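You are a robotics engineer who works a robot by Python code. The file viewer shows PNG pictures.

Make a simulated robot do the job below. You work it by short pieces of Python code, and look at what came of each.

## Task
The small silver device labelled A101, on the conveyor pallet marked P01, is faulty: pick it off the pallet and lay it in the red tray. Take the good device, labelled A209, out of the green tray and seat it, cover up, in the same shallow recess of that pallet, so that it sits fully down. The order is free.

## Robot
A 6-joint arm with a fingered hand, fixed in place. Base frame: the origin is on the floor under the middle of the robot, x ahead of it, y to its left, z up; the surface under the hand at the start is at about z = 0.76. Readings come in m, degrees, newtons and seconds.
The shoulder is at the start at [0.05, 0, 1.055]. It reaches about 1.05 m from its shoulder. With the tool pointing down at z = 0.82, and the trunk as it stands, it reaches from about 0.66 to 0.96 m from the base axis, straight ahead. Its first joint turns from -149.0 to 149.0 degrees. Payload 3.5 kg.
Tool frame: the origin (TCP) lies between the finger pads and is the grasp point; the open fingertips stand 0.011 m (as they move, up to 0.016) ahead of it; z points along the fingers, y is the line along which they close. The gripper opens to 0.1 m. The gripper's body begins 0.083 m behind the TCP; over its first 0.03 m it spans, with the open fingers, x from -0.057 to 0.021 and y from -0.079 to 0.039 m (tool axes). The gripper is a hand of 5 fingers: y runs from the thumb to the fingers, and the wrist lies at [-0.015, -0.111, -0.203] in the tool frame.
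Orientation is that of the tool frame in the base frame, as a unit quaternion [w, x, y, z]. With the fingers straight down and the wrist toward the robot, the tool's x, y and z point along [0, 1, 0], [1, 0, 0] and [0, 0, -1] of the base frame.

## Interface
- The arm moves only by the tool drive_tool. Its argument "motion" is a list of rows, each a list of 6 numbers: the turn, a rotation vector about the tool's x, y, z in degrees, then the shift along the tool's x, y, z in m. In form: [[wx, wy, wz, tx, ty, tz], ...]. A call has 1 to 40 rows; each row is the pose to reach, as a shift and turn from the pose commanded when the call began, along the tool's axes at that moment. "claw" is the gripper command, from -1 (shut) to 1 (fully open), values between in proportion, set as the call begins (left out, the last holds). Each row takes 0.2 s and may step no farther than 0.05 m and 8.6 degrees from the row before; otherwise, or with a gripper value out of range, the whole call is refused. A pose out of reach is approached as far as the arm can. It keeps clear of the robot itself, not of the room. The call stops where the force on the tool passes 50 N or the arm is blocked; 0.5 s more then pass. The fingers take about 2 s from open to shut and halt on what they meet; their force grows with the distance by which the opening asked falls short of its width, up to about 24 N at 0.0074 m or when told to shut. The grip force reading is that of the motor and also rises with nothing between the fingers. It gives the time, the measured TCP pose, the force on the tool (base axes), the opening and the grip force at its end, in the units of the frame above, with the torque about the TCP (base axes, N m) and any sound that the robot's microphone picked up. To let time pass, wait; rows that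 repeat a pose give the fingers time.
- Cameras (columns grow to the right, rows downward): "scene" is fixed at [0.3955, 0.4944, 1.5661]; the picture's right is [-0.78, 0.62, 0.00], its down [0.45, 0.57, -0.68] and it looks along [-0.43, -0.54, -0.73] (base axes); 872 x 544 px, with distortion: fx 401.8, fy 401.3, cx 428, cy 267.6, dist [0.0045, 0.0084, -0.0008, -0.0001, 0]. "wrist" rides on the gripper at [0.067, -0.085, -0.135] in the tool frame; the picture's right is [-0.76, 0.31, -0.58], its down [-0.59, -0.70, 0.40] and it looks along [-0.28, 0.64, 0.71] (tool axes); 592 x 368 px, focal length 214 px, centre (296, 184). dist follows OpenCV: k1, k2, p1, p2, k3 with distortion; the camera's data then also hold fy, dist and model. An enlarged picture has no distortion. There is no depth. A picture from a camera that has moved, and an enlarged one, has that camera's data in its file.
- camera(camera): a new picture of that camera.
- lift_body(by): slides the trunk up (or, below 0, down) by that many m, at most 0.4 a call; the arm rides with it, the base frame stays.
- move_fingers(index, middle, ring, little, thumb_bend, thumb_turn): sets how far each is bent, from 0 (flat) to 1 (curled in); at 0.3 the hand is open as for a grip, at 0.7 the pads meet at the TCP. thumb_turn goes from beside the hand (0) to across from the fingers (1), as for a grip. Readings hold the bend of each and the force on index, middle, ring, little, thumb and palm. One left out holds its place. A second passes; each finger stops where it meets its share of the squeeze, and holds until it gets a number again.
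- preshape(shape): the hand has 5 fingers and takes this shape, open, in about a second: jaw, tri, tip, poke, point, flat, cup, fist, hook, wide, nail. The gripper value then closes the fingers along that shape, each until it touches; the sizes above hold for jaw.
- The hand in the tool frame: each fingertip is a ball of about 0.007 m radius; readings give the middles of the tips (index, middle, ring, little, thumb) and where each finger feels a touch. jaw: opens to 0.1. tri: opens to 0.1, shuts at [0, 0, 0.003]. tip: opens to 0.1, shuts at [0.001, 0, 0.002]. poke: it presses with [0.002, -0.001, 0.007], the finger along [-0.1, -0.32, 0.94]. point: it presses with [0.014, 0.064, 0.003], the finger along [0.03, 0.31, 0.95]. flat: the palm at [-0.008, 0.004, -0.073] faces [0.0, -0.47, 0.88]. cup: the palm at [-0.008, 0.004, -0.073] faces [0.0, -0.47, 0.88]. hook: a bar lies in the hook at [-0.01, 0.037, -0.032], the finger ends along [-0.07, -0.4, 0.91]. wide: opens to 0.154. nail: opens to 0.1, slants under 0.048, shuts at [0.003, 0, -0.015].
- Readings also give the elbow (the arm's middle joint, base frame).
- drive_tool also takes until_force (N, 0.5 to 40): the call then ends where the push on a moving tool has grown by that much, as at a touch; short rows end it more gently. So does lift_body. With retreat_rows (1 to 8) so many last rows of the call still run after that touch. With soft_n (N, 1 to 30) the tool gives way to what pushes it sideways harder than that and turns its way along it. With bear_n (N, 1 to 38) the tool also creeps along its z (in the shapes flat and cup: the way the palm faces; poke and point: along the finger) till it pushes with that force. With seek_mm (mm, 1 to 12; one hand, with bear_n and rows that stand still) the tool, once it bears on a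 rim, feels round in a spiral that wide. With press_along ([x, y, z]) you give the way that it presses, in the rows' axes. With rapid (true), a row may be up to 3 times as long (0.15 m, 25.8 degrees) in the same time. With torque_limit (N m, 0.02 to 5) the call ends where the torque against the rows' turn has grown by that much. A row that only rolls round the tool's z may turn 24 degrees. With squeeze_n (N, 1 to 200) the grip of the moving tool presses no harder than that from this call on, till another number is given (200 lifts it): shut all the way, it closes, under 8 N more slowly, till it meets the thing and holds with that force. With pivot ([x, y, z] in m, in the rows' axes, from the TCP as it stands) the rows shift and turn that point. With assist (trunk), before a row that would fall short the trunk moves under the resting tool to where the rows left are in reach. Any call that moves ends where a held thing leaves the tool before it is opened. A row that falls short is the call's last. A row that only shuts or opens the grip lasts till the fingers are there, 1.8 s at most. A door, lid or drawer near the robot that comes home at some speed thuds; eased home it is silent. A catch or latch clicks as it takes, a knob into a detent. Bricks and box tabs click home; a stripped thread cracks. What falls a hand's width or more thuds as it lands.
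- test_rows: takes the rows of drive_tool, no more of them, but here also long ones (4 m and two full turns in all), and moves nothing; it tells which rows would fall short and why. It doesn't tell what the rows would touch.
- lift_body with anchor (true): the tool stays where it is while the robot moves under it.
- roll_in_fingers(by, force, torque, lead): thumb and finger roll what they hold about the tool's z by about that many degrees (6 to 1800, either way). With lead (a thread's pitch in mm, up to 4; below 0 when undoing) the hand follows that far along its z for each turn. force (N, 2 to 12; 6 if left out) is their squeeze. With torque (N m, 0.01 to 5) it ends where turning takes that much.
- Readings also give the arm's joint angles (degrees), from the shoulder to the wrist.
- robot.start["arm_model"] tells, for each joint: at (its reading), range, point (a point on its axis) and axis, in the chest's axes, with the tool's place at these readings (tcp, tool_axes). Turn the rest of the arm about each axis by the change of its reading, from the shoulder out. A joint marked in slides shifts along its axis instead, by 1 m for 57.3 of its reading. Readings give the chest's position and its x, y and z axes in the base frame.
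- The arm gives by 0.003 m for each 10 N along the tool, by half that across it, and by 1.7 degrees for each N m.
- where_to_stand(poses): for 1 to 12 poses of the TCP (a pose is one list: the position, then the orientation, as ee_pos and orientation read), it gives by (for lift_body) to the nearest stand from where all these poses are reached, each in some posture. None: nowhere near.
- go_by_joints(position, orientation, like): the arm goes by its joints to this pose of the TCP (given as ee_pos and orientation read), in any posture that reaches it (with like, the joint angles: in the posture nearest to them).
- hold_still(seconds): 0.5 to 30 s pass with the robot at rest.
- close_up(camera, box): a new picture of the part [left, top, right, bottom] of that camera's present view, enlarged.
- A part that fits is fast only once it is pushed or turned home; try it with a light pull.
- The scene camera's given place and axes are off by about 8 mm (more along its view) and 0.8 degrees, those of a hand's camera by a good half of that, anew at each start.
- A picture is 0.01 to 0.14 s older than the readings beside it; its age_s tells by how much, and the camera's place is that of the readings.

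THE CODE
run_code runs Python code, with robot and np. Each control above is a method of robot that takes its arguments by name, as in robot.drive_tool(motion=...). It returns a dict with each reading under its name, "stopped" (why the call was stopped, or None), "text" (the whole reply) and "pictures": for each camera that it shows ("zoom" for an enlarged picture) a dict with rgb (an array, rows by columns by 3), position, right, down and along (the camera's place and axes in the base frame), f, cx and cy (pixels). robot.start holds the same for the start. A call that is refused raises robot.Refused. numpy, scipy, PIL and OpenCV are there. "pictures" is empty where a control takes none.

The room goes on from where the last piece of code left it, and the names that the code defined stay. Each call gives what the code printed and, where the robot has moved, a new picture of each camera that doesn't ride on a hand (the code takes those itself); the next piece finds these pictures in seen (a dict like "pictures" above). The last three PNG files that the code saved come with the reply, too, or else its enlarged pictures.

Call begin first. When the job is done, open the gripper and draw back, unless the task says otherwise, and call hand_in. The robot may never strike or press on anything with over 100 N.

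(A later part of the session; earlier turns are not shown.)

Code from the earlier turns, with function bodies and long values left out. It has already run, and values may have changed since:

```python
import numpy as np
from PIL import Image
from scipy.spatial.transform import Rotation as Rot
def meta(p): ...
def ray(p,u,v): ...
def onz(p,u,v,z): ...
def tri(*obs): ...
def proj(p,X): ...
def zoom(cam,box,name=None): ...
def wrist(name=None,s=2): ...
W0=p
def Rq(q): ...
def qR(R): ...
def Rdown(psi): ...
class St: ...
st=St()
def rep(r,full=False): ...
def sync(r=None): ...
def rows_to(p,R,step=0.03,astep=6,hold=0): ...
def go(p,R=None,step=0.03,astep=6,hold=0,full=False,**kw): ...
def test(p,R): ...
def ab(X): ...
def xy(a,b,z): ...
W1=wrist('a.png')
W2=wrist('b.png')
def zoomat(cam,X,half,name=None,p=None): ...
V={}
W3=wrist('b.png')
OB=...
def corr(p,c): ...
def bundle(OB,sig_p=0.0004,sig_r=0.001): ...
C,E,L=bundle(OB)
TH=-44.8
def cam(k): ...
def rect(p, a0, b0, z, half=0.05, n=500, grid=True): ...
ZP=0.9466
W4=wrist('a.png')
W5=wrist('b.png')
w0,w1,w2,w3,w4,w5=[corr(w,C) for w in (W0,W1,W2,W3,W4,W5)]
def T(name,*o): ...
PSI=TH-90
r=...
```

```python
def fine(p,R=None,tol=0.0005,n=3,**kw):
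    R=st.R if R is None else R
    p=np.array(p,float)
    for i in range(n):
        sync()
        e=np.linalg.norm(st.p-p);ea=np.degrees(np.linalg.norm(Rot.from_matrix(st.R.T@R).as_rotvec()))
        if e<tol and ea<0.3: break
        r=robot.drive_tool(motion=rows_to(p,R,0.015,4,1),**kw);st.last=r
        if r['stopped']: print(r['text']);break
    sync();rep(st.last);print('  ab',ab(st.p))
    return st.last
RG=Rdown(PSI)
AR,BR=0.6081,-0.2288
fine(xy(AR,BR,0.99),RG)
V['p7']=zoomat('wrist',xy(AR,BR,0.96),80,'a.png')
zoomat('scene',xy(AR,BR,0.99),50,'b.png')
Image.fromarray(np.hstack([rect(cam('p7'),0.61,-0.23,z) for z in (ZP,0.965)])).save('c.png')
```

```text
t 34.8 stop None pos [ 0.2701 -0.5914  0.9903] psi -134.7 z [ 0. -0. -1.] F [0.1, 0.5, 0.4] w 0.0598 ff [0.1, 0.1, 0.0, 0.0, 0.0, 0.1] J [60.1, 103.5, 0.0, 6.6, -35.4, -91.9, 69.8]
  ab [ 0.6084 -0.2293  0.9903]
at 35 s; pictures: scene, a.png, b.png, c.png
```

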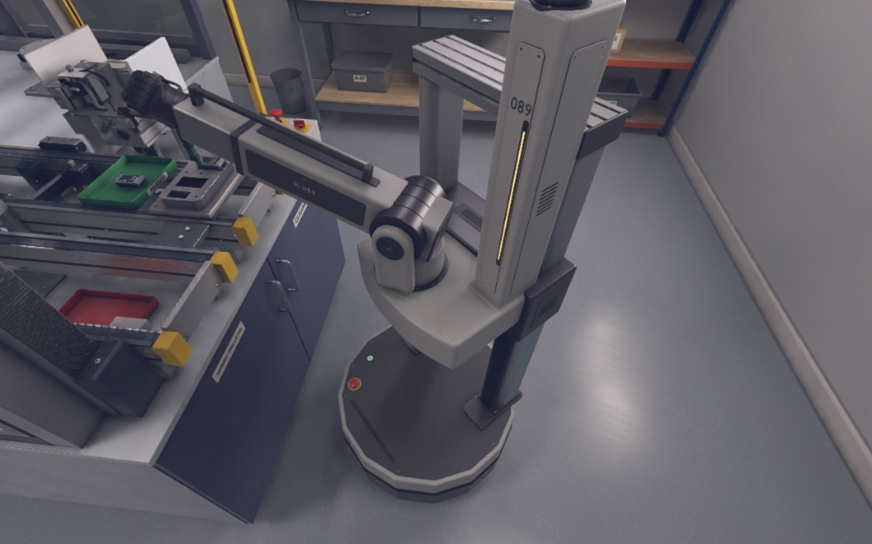

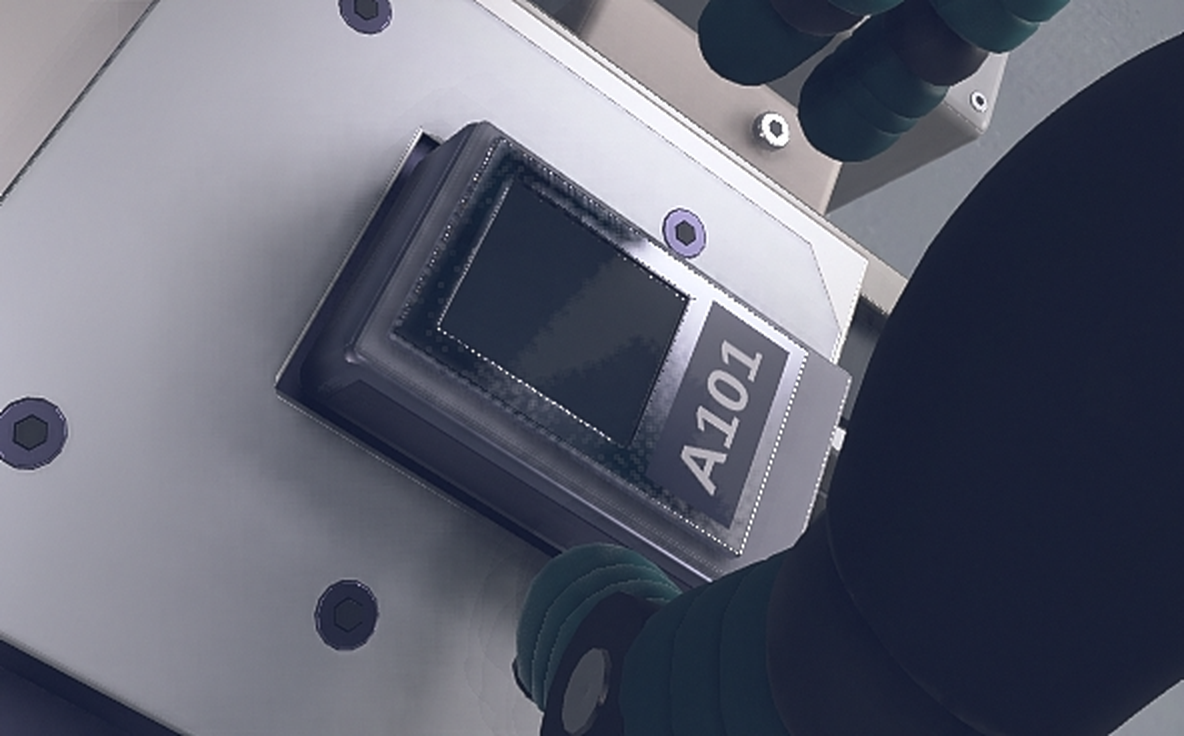

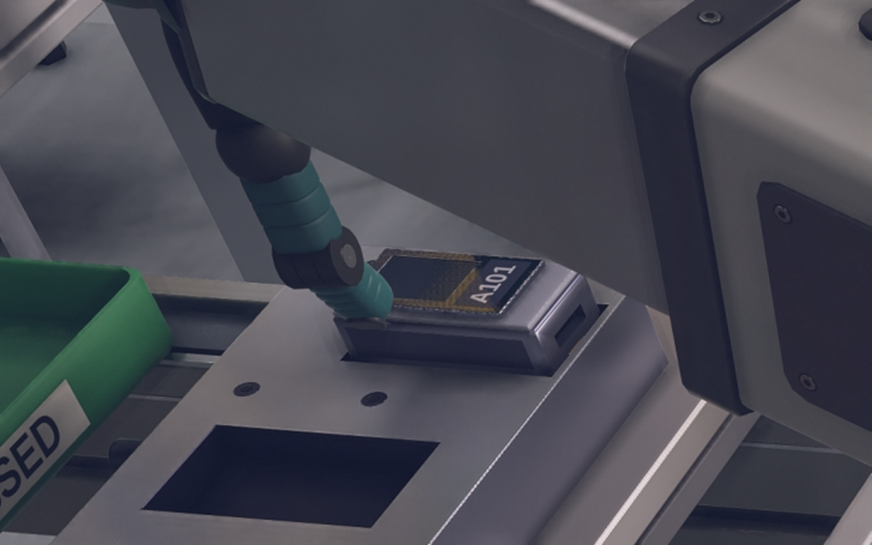

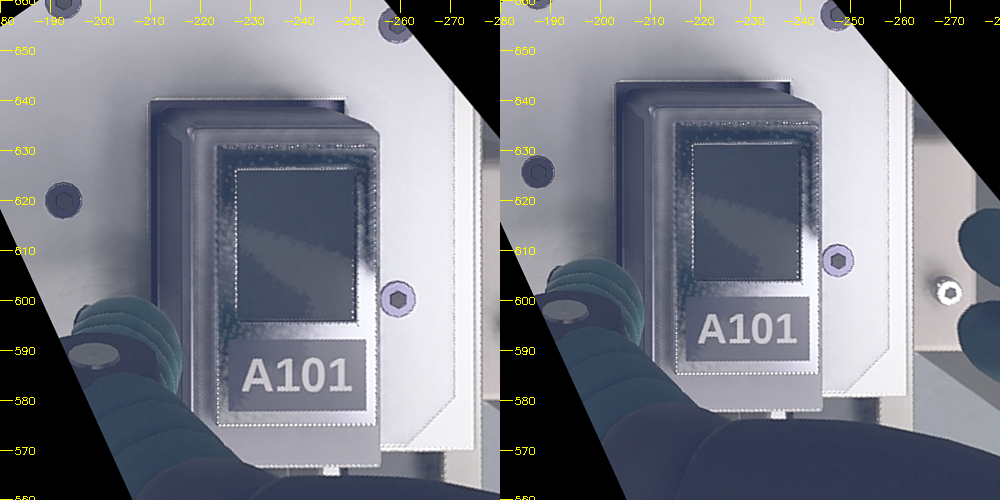

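```python
for n,uv in dict(s1=(31,432),s2=(346,614),s3=(365,8),s4=(684,233),r1=(275,392),c1=(440,329),c2=(512,179),c3=(691,297),c4=(628,447)).items(): OB[n]['p7']=uv
C,E,L=bundle(OB)
for n in L: print(n,ab(L[n]))
fine(xy(AR,BR,0.968),RG)
r=go(xy(AR,BR,0.951),RG,step=0.001,until_force=2.0)
print(ab(r['ee_pos']),r['fingertips'])
```

```text
rms 1.1720098271021924 c deg [0.1529 0.1191 0.0618] mm [-2.2061  0.8703 -2.1096] sd [0.1701 0.1854 0.2893] [2.8339 1.9798 3.4513] pt sd [0.5059 0.4708 4.8192]
e {'p2': [-0.0, -0.4, 0.1, -0.1, 0.1, 0.1], 'p3': [-0.6, 0.1, 0.5, -0.0, 0.0, -0.2], 'p4': [0.8, 0.8, -0.5, 0.7, -0.2, 0.3], 'p5': [0.1, 0.2, -1.0, 0.1, 0.3, 0.0], 'p6': [-0.1, 0.0, 0.6, -0.1, -0.1, 0.1], 'p7': [-0.1, -0.7, 0.2, -0.5, -0.1, -0.3]}
s1 [ 0.6609 -0.1917  0.947 ]
s2 [ 0.6211 -0.1918  0.9467]
s3 [ 0.6561 -0.2584  0.9468]
s4 [ 0.6012 -0.2586  0.9467]
s5 [ 0.586  -0.0986  0.9467]
s6 [ 0.5652 -0.2858  0.9167]
q1 [ 0.6608 -0.1318  0.9467]
q2 [ 0.6607 -0.1739  0.947 ]
q3 [ 0.5912 -0.1737  0.9468]
q4 [ 0.5911 -0.1316  0.9471]
r1 [ 0.6408 -0.2086  0.9477]
r4 [ 0.5744 -0.2092  0.9473]
c1 [ 0.632  -0.2175  0.9657]
c2 [ 0.6318 -0.2393  0.9645]
c3 [ 0.6047 -0.2395  0.965 ]
c4 [ 0.6046 -0.2184  0.9643]
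t 37.2 stop None pos [ 0.2714 -0.5896  0.9686] psi -135.3 z [ 0.003  0.003 -1.   ] F [0.1, -0.2, -0.3] w 0.0598 ff [0.0, 0.1, 0.0, 0.1, 0.1, 0.0] J [59.9, 101.3, 0.0, 6.3, -35.5, -90.5, 71.6]
  ab [ 0.608  -0.2271  0.9686]
t 38.9 stop stopped in row 6: the force on the tool changed by as much as was asked; the commanded pose now lies on the row's line, as far along as the tool got pos [ 0.2692 -0.5887  0.9631] psi -135.3 z [ 0.004  0.    -1.   ] F [-0.2, 0.6, 2.2] w 0.0588 ff [0.1, 0.0, 0.0, 0.0, 2.2, 0.0] J [60.0, 101.0, 0.0, 6.2, -35.4, -90.2, 71.7]
  resync; err 0.012333878539956026
time: 38.9
ee_pos: [0.2692, -0.5887, 0.9631]
orientation: [-0.001, 0.923, -0.385, 0.002]
force: [-0.2, 0.6, 2.2]
torque: [0.05, -0.11, 0.03]
grip_width: 0.0588
finger_force: 0.0
shape: tri
bend: [0.47, 0.46, 0.94, 0.96, 0.46, 1.0]
finger forces: [0.1, 0.0, 0.0, 0.0, 2.2, 0.0]
fingertips: [[0.0092, 0.0375, 0.0049], [-0.0095, 0.0373, 0.0042], [-0.0228, -0.0169, -0.0411], [-0.0331, -0.0158, -0.0491], [0.0002, -0.0379, 0.0035]]
touch: [-, -, -, -, [0.004, -0.0411, 0.0121]]
joint angles: [60.0, 101.0, 0.0, 6.2, -35.4, -90.2, 71.7]
elbow: [0.2892, -0.4147, 1.1458]
joints allow a turn about the tool's z of: [40.0, -120.0]
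trunk travel left (down, up): [-0.55, 0.16]
chest position: [-0.0001, -0.0009, 1.0537]
chest axes: [[1.0, 0.0, 0.0014], [0.0, 1.0, 0.0004], [-0.0014, -0.0004, 1.0]]
stopped in row 6: the force on the tool changed by as much as was asked; the commanded pose now lies on the row's line, as far along as the tool got
[ 0.6058 -0.228   0.9631] [[0.0092, 0.0375, 0.0049], [-0.0095, 0.0373, 0.0042], [-0.0228, -0.0169, -0.0411], [-0.0331, -0.0158, -0.0491], [0.0002, -0.0379, 0.0035]]
at 39 s; pictures: scene
```

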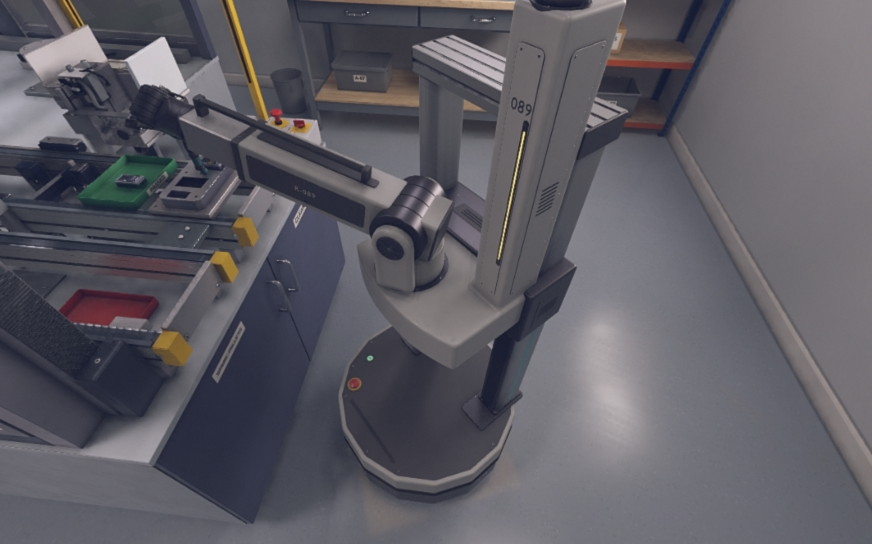

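```python
def nudge(da=0,db=0,dz=0,dpsi=0,n=2,hold=1,**kw):
    R=Rq(st.last['orientation']);d=R.T@xy(da,db,dz);w=R.T@np.array([0,0,dpsi])
    rows=[[float(x) for x in np.r_[w,d]*k/n] for k in range(1,n+1)];rows+=[rows[-1]]*hold
    r=robot.drive_tool(motion=rows,**kw);rep(r);sync(r);print('  ab',ab(st.p))
    return r
nudge(da=0.0015,db=-0.0005,dz=0.002,dpsi=0.4)
V['p8']=zoomat('wrist',xy(AR,BR,0.96),90,'a.png')
SZ_A=zoomat('scene',xy(AR,BR,0.99),50,'b.png')
```

```text
t 39.9 stop None pos [ 0.2713 -0.5904  0.9637] psi -134.8 z [-0.001 -0.002 -1.   ] F [-0.8, 0.6, -0.6] w 0.0606 ff [0.0, 0.0, 0.0, 0.0, 0.0, 0.0] J [59.9, 101.0, 0.0, 6.2, -35.7, -89.7, 71.4]
  ab [ 0.6085 -0.2278  0.9637]
at 40 s; pictures: scene, a.png, b.png
```

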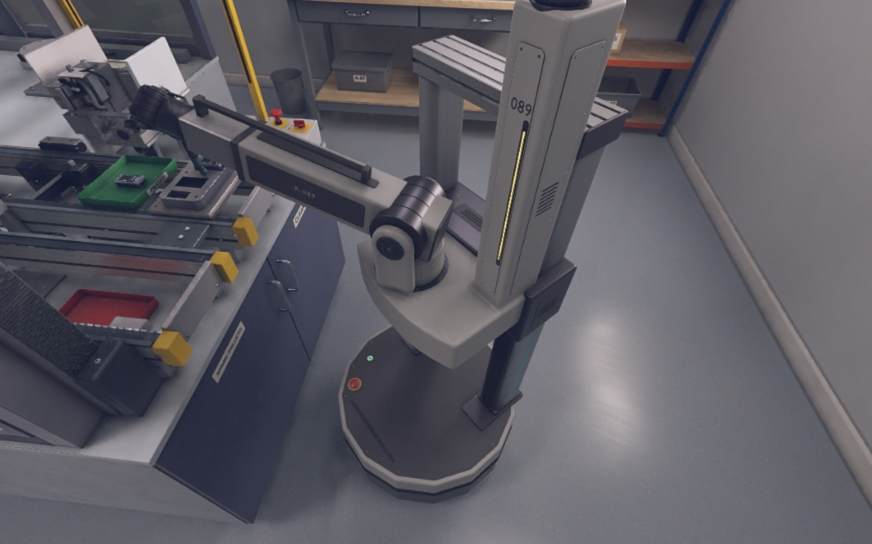

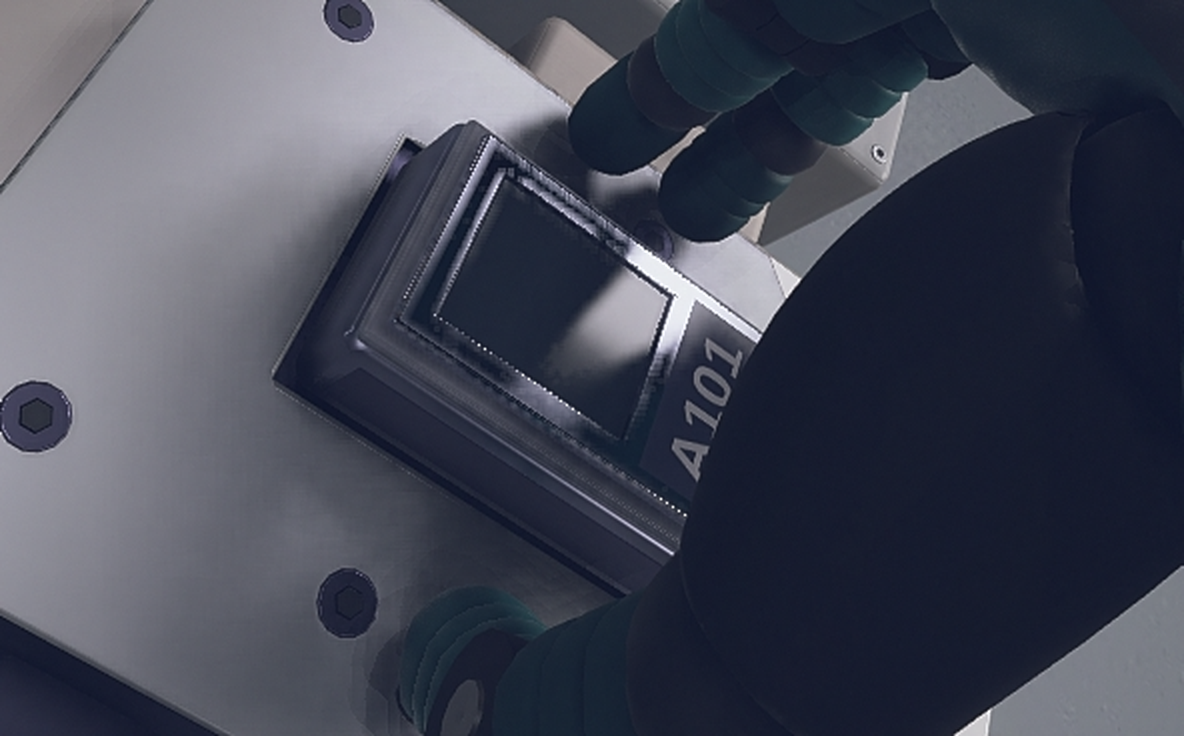

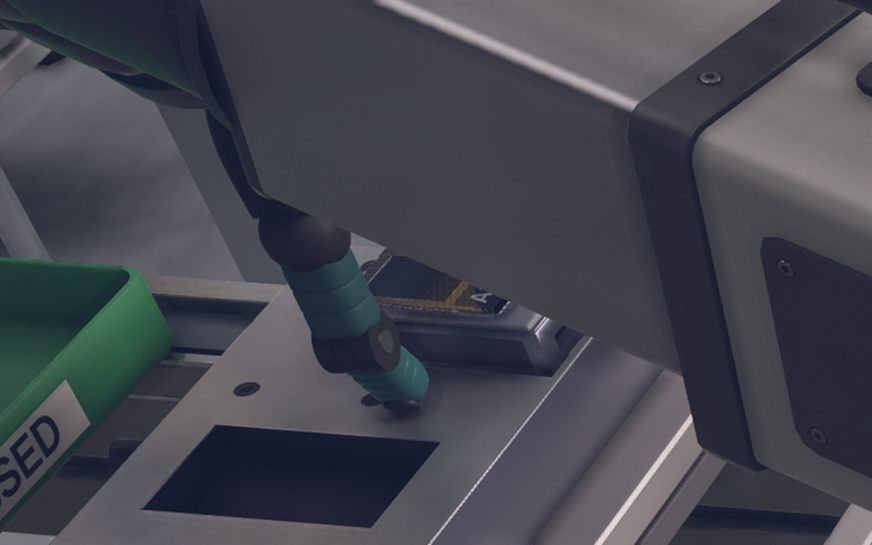

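```python
nudge(dz=0.001)
r=robot.drive_tool(motion=[[0]*6]*4,claw=-1,squeeze_n=10);rep(r,True)
V['p9']=zoomat('wrist',xy(AR,BR,0.96),90,'a.png')
zoomat('scene',xy(AR,BR,0.99),50,'b.png')
```

```text
t 40.6 stop None pos [ 0.2691 -0.5905  0.9645] psi -134.8 z [ 0.    -0.004 -1.   ] F [-0.6, 0.0, -0.7] w 0.0607 ff [0.0, 0.0, 0.0, 0.1, 0.1, 0.1] J [59.9, 101.1, 0.0, 6.2, -35.7, -89.8, 71.3]
  ab [ 0.607  -0.2294  0.9645]
t 43.3 stop None pos [ 0.2693 -0.5908  0.9652] psi -134.7 z [-0.001 -0.002 -1.   ] F [-0.9, -1.5, 1.1] w 0.0323 ff [4.3, 6.6, 0.0, 0.1, 8.7, 0.0] J [60.0, 101.1, 0.0, 6.2, -35.7, -89.7, 71.3]
time: 43.3
ee_pos: [0.2693, -0.5908, 0.9652]
orientation: [0.001, 0.925, -0.38, 0.0]
force: [-0.9, -1.5, 1.1]
mean force: [-0.43, -0.81, 0.02]
torque: [0.01, -0.05, 0.03]
grip_width: 0.0323
finger_force: 9.7
shape: tri
bend: [0.59, 0.59, 1.0, 1.0, 0.55, 1.0]
finger forces: [4.3, 6.6, 0.0, 0.1, 8.7, 0.0]
fingertips: [[0.0076, 0.0211, 0.0034], [-0.0091, 0.0211, 0.0041], [-0.0231, -0.02, -0.0517], [-0.0319, -0.0178, -0.0601], [0.0002, -0.0241, 0.0013]]
touch: [[0.0086, 0.0156, 0.0026], [-0.009, 0.0158, 0.004], -, -, [0.0002, -0.0199, 0.0019]]
joint angles: [60.0, 101.1, 0.0, 6.2, -35.7, -89.7, 71.3]
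elbow: [0.2888, -0.415, 1.1481]
joints allow a turn about the tool's z of: [40.0, -120.0]
trunk travel left (down, up): [-0.55, 0.16]
chest position: [-0.0001, -0.0012, 1.0537]
chest axes: [[1.0, 0.0, 0.0014], [0.0, 1.0, 0.0007], [-0.0014, -0.0007, 1.0]]
at 43 s; pictures: scene, a.png, b.png
```

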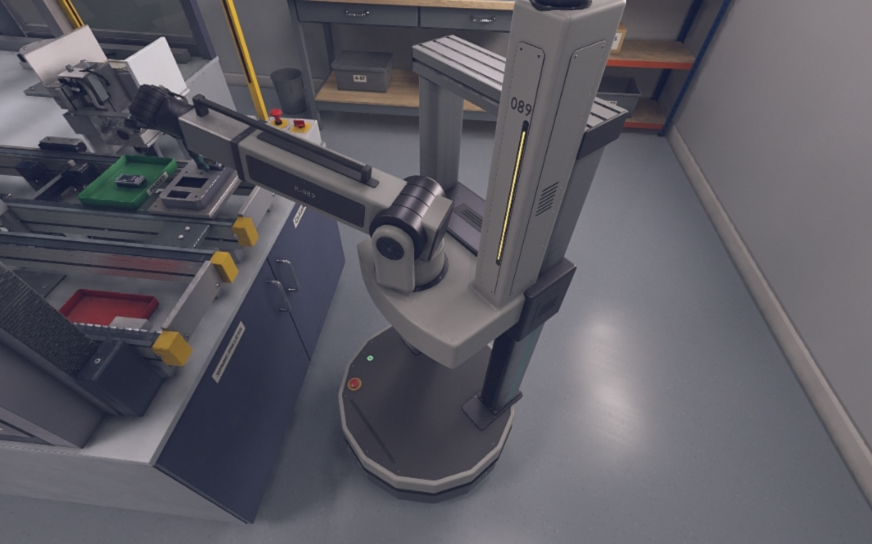

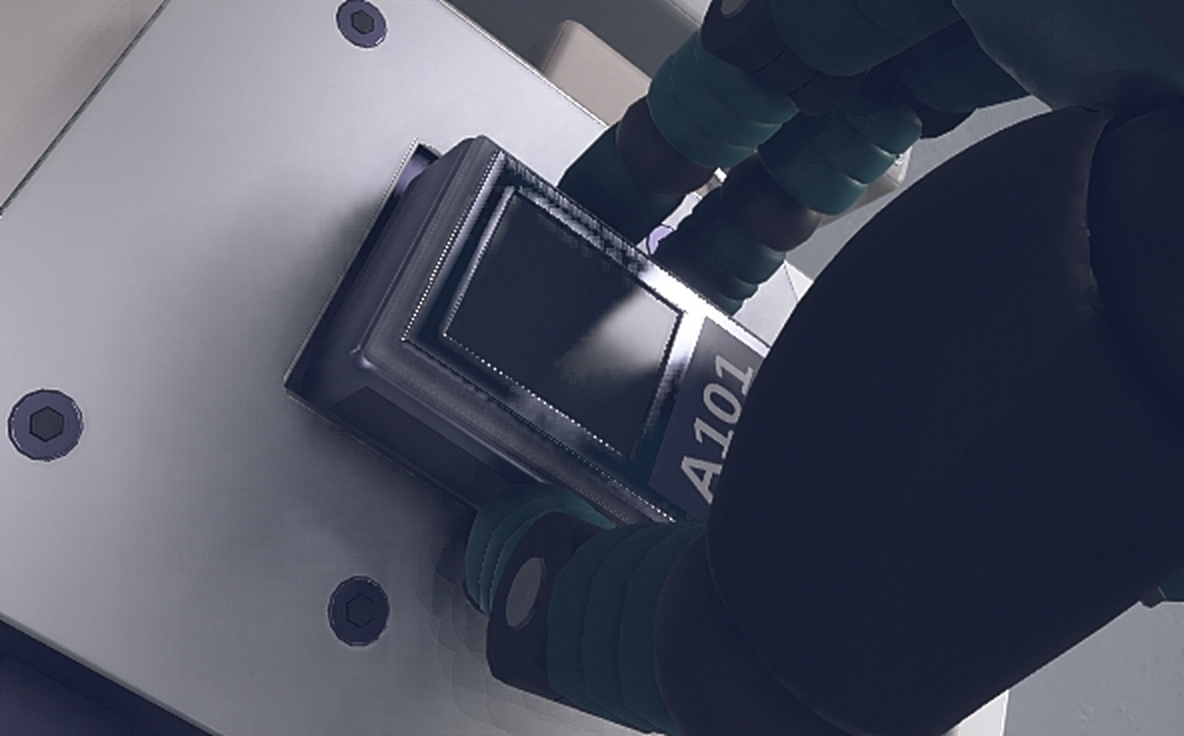

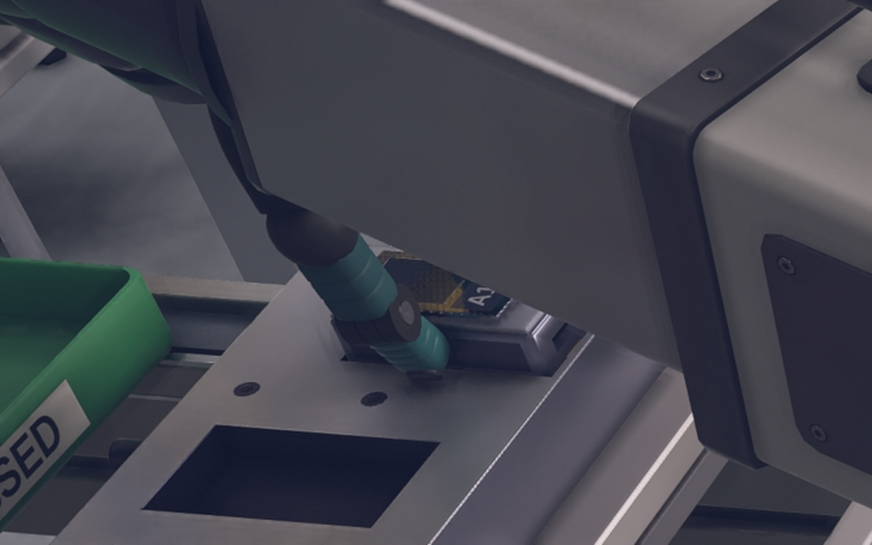

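```python
nudge(dz=0.012,n=6,until_force=8)
V['h1']=zoom('wrist',[180,150,380,274]);Image.fromarray(V['h1']['rgb']).resize((1184,736),Image.LANCZOS).save('a.png')
print(st.last['text'])
```

```text
t 44.9 stop None pos [ 0.2704 -0.5906  0.9769] psi -134.8 z [-0.    -0.006 -1.   ] F [0.0, 0.1, -0.2] w 0.032 ff [4.0, 5.9, 0.0, 0.1, 9.9, 0.0] J [60.0, 102.2, 0.0, 6.4, -35.7, -90.6, 70.7]
  ab [ 0.608  -0.2285  0.9769]
time: 44.9
ee_pos: [0.2704, -0.5906, 0.9769]
orientation: [0.003, 0.925, -0.381, 0.001]
force: [0.0, 0.1, -0.2]
torque: [-0.01, 0.0, -0.02]
grip_width: 0.032
finger_force: 10.3
shape: tri
bend: [0.6, 0.59, 1.0, 1.0, 0.55, 1.0]
finger forces: [4.0, 5.9, 0.0, 0.1, 9.9, 0.0]
fingertips: [[0.0076, 0.0211, 0.0034], [-0.0086, 0.0195, 0.0038], [-0.0242, -0.0188, -0.055], [-0.0316, -0.0168, -0.061], [-0.0007, -0.0259, 0.0034]]
touch: [[0.0092, 0.0158, 0.0036], [-0.0091, 0.0161, 0.0044], -, -, [0.0002, -0.0193, 0.0026]]
joint angles: [60.0, 102.2, 0.0, 6.4, -35.7, -90.6, 70.7]
elbow: [0.2917, -0.4172, 1.1603]
joints allow a turn about the tool's z of: [40.0, -120.0]
trunk travel left (down, up): [-0.55, 0.16]
chest position: [0.0001, -0.001, 1.0537]
chest axes: [[1.0, 0.0, 0.0013], [0.0, 1.0, 0.0005], [-0.0013, -0.0005, 1.0]]
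at 45 s; pictures: scene, a.png
```

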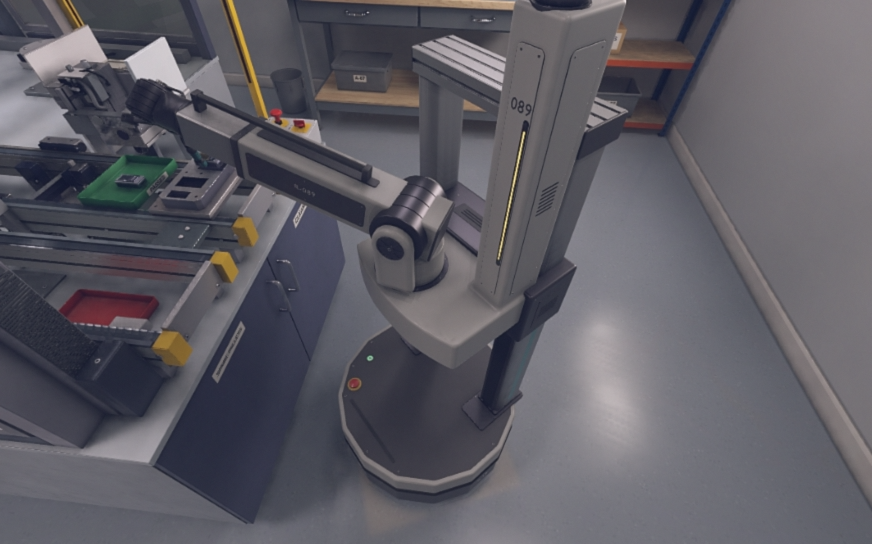

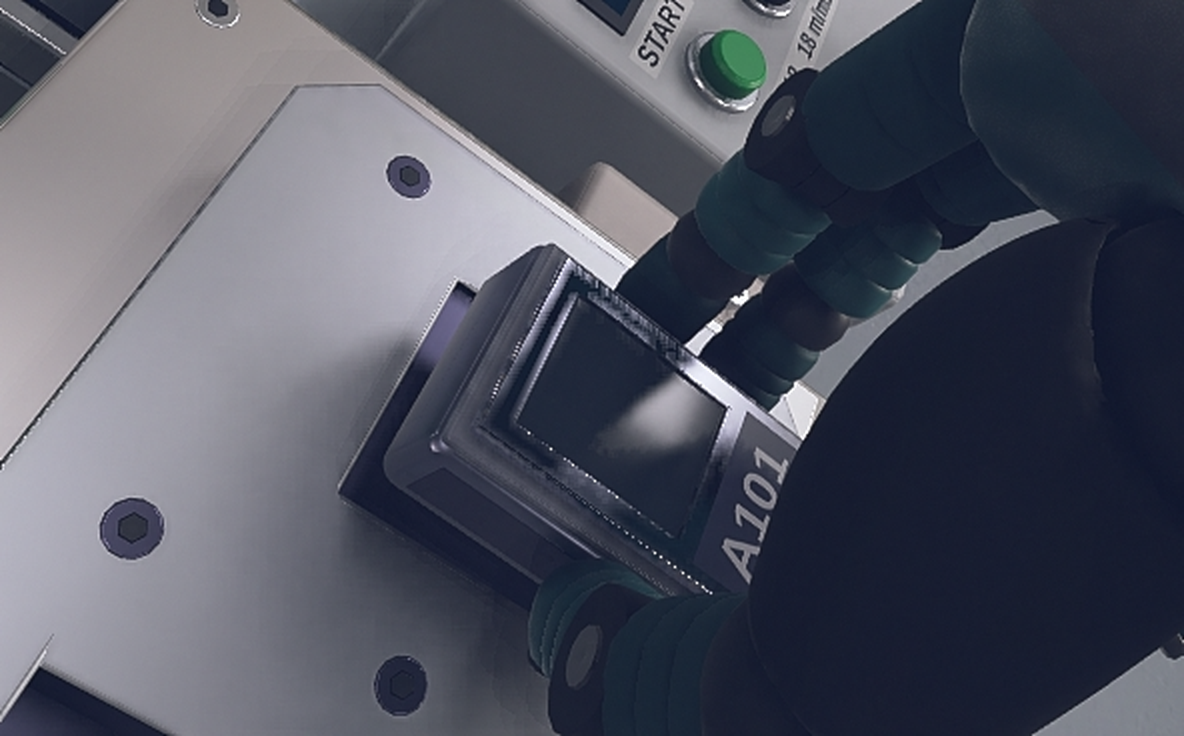

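```python
go(xy(AR,BR,1.05),RG,step=0.015)
go(xy(0.66,-0.08,1.05),Rdown(-60),step=0.02,astep=4)
V['e1']=zoomat('wrist',xy(AR,BR,0.95),70)
go(xy(0.755,0.10,1.0),Rdown(-36),step=0.02,astep=4,hold=1)
print(ab(st.last['ee_pos']))
W7=wrist('a.png')
test(xy(0.755,0.152,0.785),Rdown(-36))
```

```text
t 46.3 stop None pos [ 0.2704 -0.5909  1.0496] psi -134.7 z [ 0.006  0.004 -1.   ] F [0.3, -0.1, -0.3] w 0.032 ff [3.9, 6.1, 0.1, 0.0, 9.9, 0.1] J [60.1, 108.9, 0.0, 7.5, -35.3, -96.2, 66.7]
t 50.6 stop None pos [ 0.4106 -0.5213  1.0521] psi -59.9 z [ 0.004 -0.001 -1.   ] F [0.4, 0.5, 0.3] w 0.032 ff [3.9, 6.0, 0.0, 0.0, 9.9, 0.0] J [55.9, 110.9, 0.0, 4.5, -2.3, -73.7, 3.8]
t 53.4 stop None pos [ 0.6038 -0.4604  1.0024] psi -36.0 z [-0.004  0.003 -1.   ] F [0.0, -0.7, -1.1] w 0.03 ff [4.4, 5.4, 0.0, 0.1, 9.7, 0.0] J [41.6, 103.8, 0.0, 8.7, 3.6, -67.2, -6.0]
[0.7529 0.0988 1.0024]
every row is in reach
fingertips at the last pose, as now bent (base frame): [[0.665, -0.428, 0.783], [0.654, -0.443, 0.782], [0.614, -0.431, 0.841], [0.61, -0.44, 0.849], [0.622, -0.407, 0.783]]
at 53 s; pictures: scene, a.png
```

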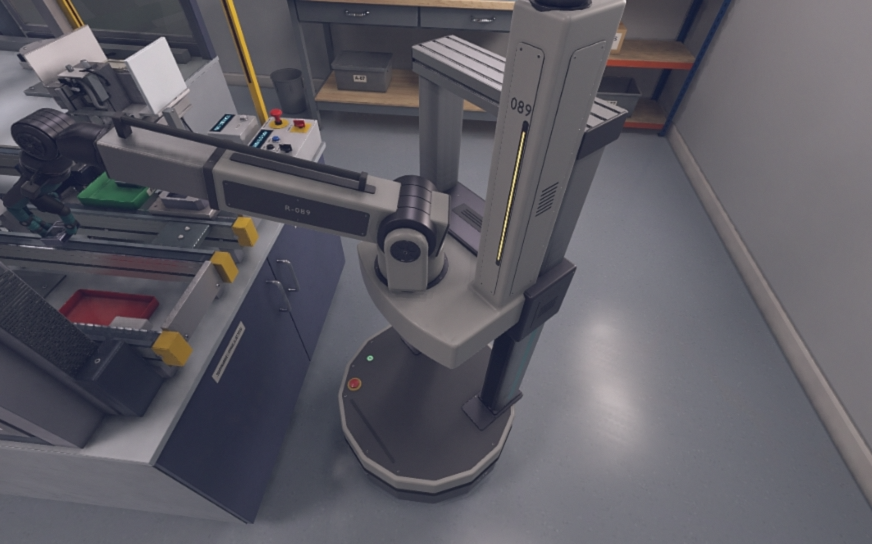

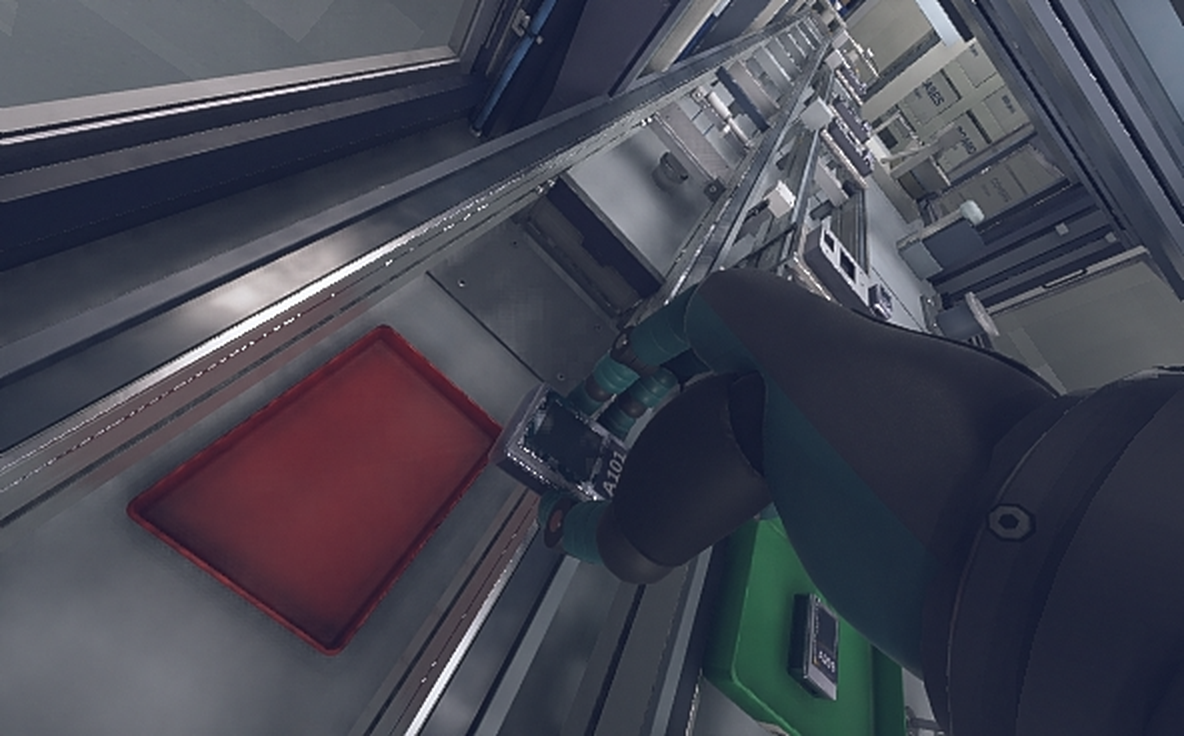

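```python
RR=Rdown(-36)
sync()
go(xy(0.76,0.135,0.955),RR,step=0.012,until_force=6)
if not st.last['stopped']:
    go(xy(0.76,0.152,0.89),RR,step=0.008,until_force=6)
print(ab(st.last['ee_pos']))
W8=wrist('a.png')
zoom('scene',[0,130,300,400],'b.png')
V['h2']=zoom('wrist',[180,150,380,274]);Image.fromarray(V['h2']['rgb']).resize((1184,736),Image.LANCZOS).save('c.png')
```

```text
t 56.3 stop None pos [ 0.6385 -0.4392  0.9541] psi -36.0 z [ 0.005 -0.006 -1.   ] F [0.4, 0.9, 0.2] w 0.0302 ff [4.2, 5.9, 0.0, 0.0, 10.0, 0.0] J [38.3, 99.3, 0.0, 8.6, 1.5, -62.0, -2.6]
t 59.4 stop None pos [ 0.6478 -0.4292  0.8914] psi -36.0 z [ 0.005 -0.006 -1.   ] F [-0.3, -0.4, -0.7] w 0.0302 ff [4.1, 5.9, 0.0, 0.0, 10.0, 0.0] J [36.9, 93.5, 0.0, 8.3, 0.7, -56.1, -1.1]
[0.7621 0.1519 0.8914]
at 59 s; pictures: scene, a.png, b.png, c.png
```

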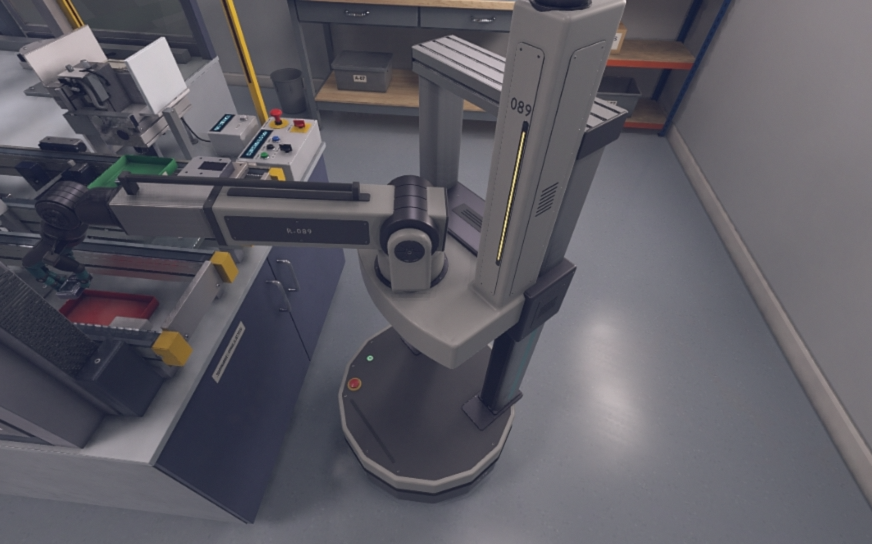

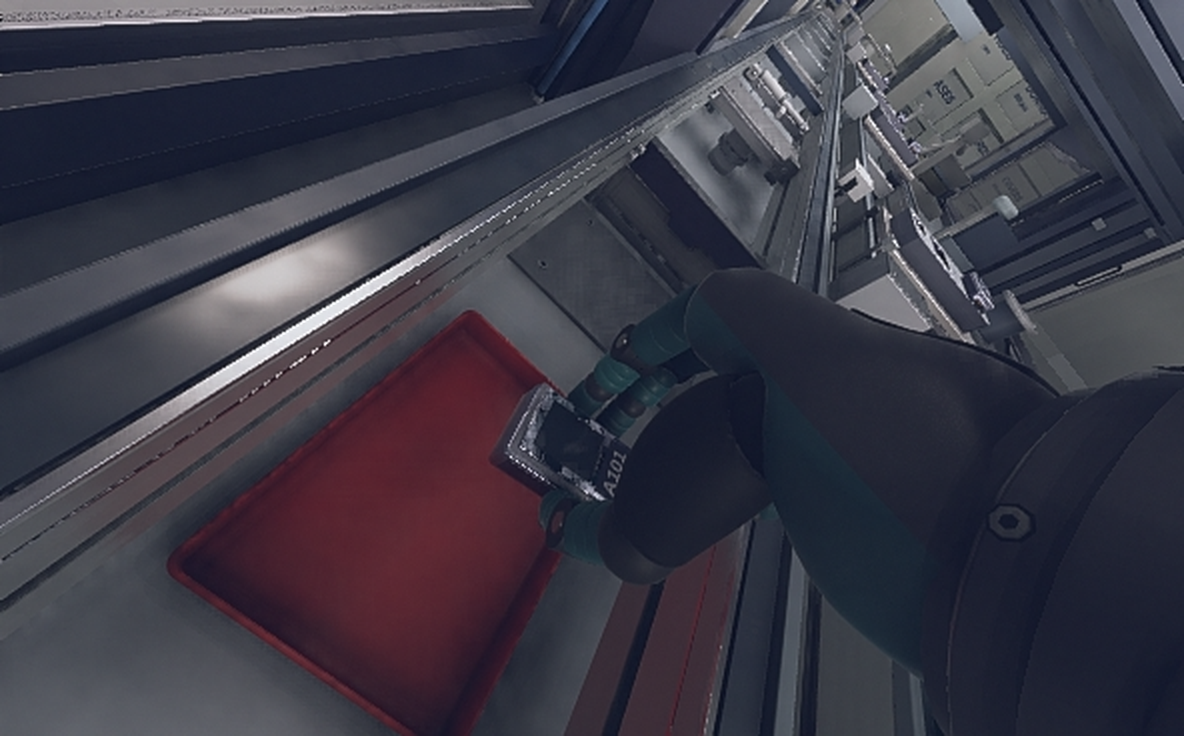

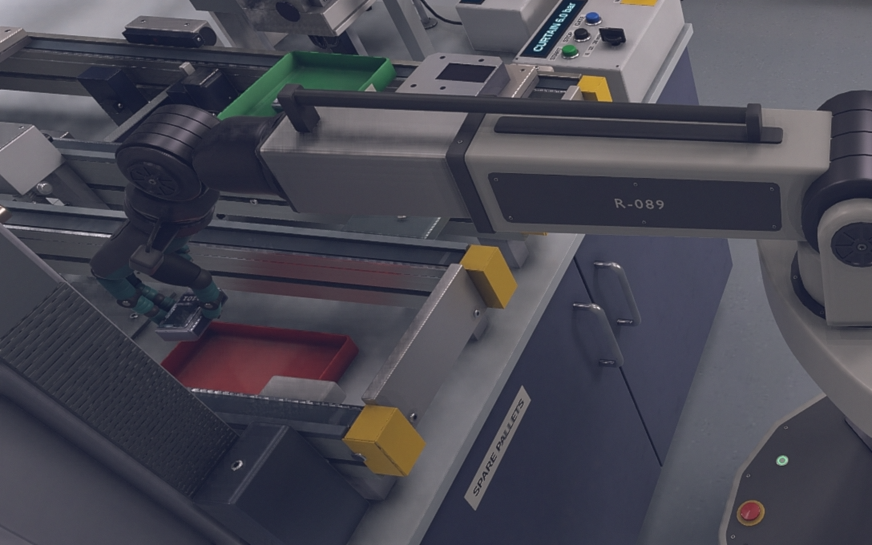

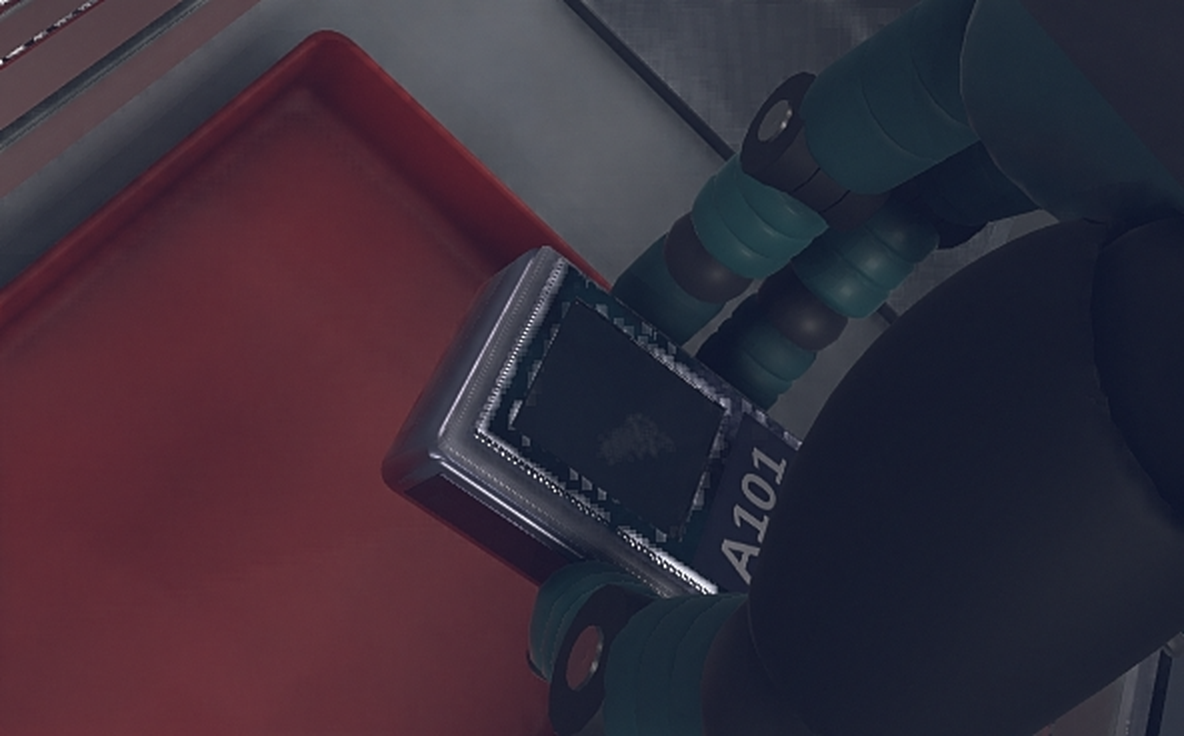

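```python
go(xy(0.76,0.153,0.815),RR,step=0.006,until_force=4)
print(ab(st.last['ee_pos']))
W9=wrist('a.png')
zoom('scene',[0,200,240,350],'b.png')
```

```text
t 63.3 stop None pos [ 0.6492 -0.427   0.8163] psi -36.0 z [ 0.005 -0.006 -1.   ] F [-0.5, -0.6, -0.3] w 0.0301 ff [4.0, 6.4, 0.0, 0.0, 10.2, 0.1] J [36.7, 86.5, 0.0, 8.3, 0.6, -49.2, -1.0]
[0.7615 0.1545 0.8163]
at 63 s; pictures: scene, a.png, b.png
```

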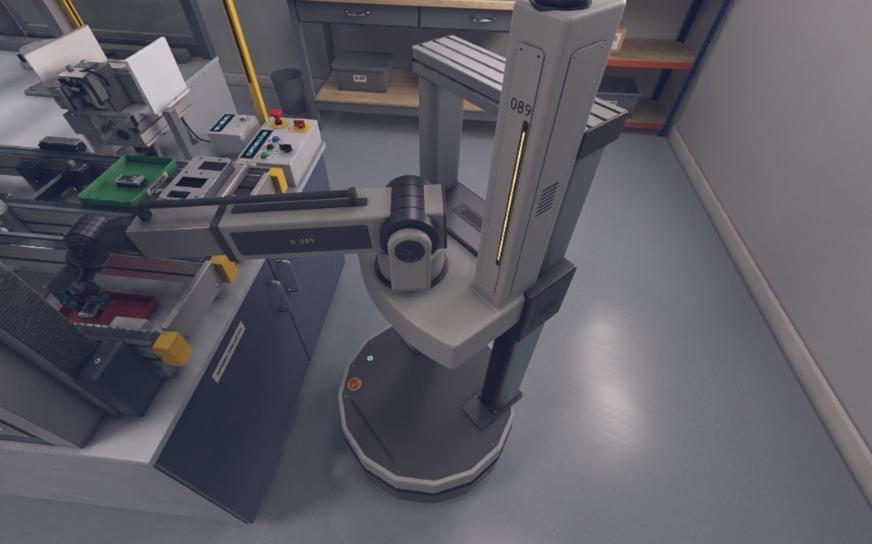

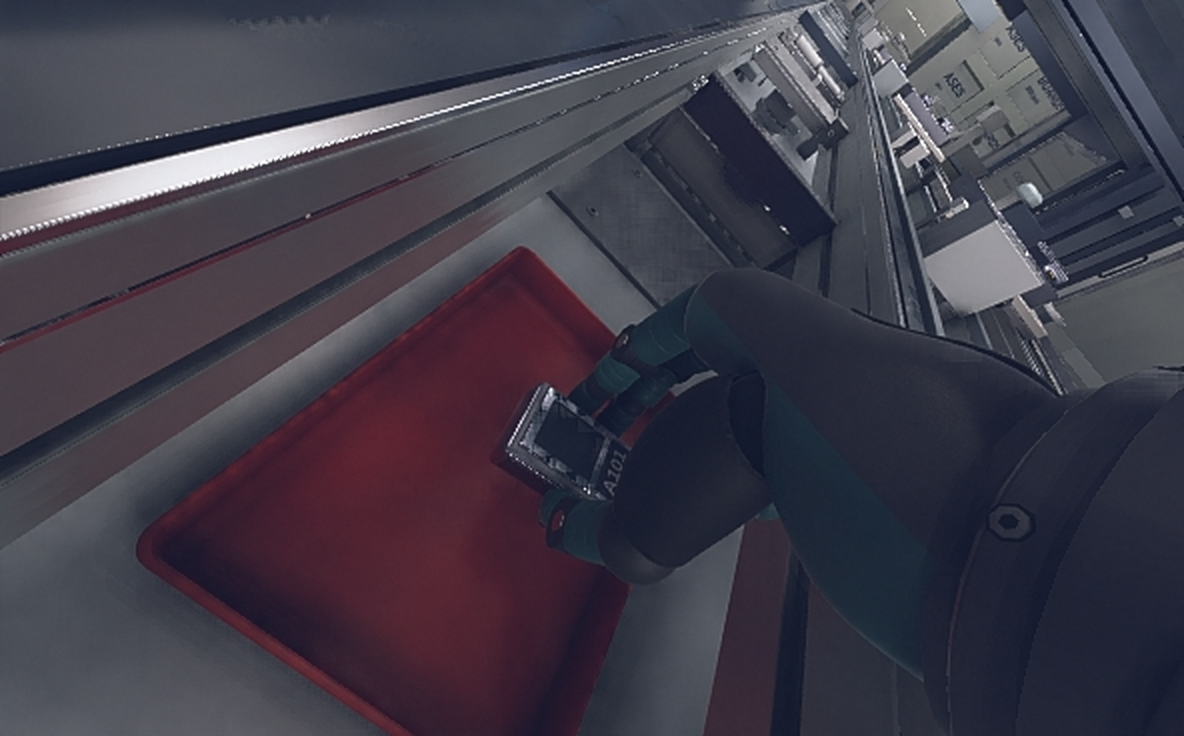

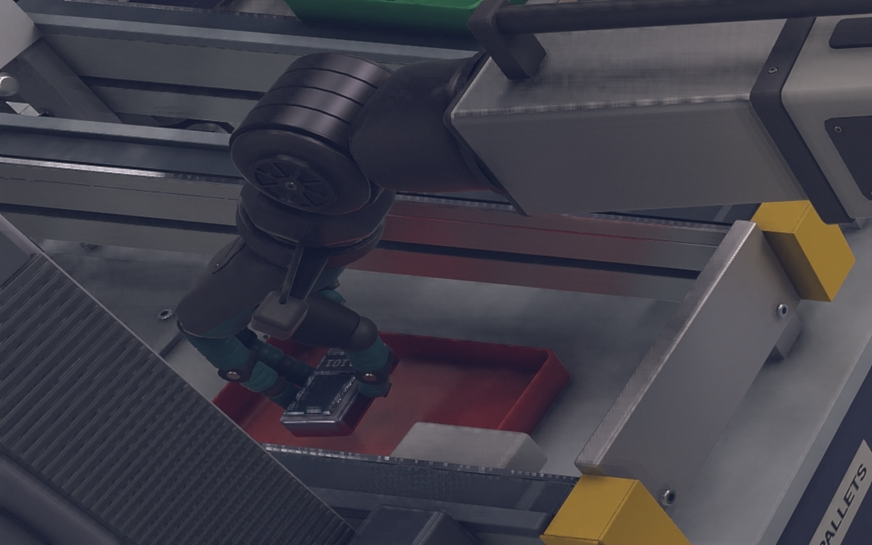

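```python
r=go(xy(0.76,0.155,0.772),RR,step=0.002,until_force=2.5)
print(ab(st.last['ee_pos']))
W10=wrist('a.png')
zoom('scene',[30,240,190,340],'b.png')
```

```text
t 68.0 stop stopped in row 21: the force on the tool changed by as much as was asked; the commanded pose now lies on the row's line, as far along as the tool got pos [ 0.6518 -0.4268  0.7796] psi -36.0 z [ 0.005 -0.006 -1.   ] F [-0.6, -1.1, 1.1] w 0.0304 ff [4.1, 6.6, 0.1, 0.0, 10.6, 0.0] J [36.6, 83.3, 0.0, 8.5, 0.4, -45.9, -0.8]
  resync; err 0.008384136488682475
time: 68.0
ee_pos: [0.6518, -0.4268, 0.7796]
orientation: [0.004, 0.891, 0.454, 0.001]
force: [-0.6, -1.1, 1.1]
torque: [-0.01, -0.02, 0.01]
grip_width: 0.0304
finger_force: 10.1
shape: tri
bend: [0.59, 0.59, 1.0, 1.0, 0.55, 1.0]
finger forces: [4.1, 6.6, 0.1, 0.0, 10.6, 0.0]
fingertips: [[0.0089, 0.0213, 0.0041], [-0.0086, 0.0195, 0.0038], [-0.0242, -0.0188, -0.055], [-0.032, -0.0164, -0.0634], [-0.0001, -0.0247, 0.0019]]
touch: [[0.0087, 0.0167, 0.0039], [-0.0079, 0.0153, 0.0032], -, -, [0.0, -0.02, 0.0021]]
joint angles: [36.6, 83.3, 0.0, 8.5, 0.4, -45.9, -0.8]
elbow: [0.471, -0.3141, 0.993]
joints allow a turn about the tool's z of: [130.0, -120.0]
trunk travel left (down, up): [-0.55, 0.16]
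chest position: [-0.0006, 0.0005, 1.0553]
chest axes: [[1.0, 0.0, 0.0008], [0.0, 1.0, 0.0002], [-0.0008, -0.0002, 1.0]]
stopped in row 21: the force on the tool changed by as much as was asked; the commanded pose now lies on the row's line, as far along as the tool got
[0.7632 0.1564 0.7796]
at 68 s; pictures: scene, a.png, b.png
```

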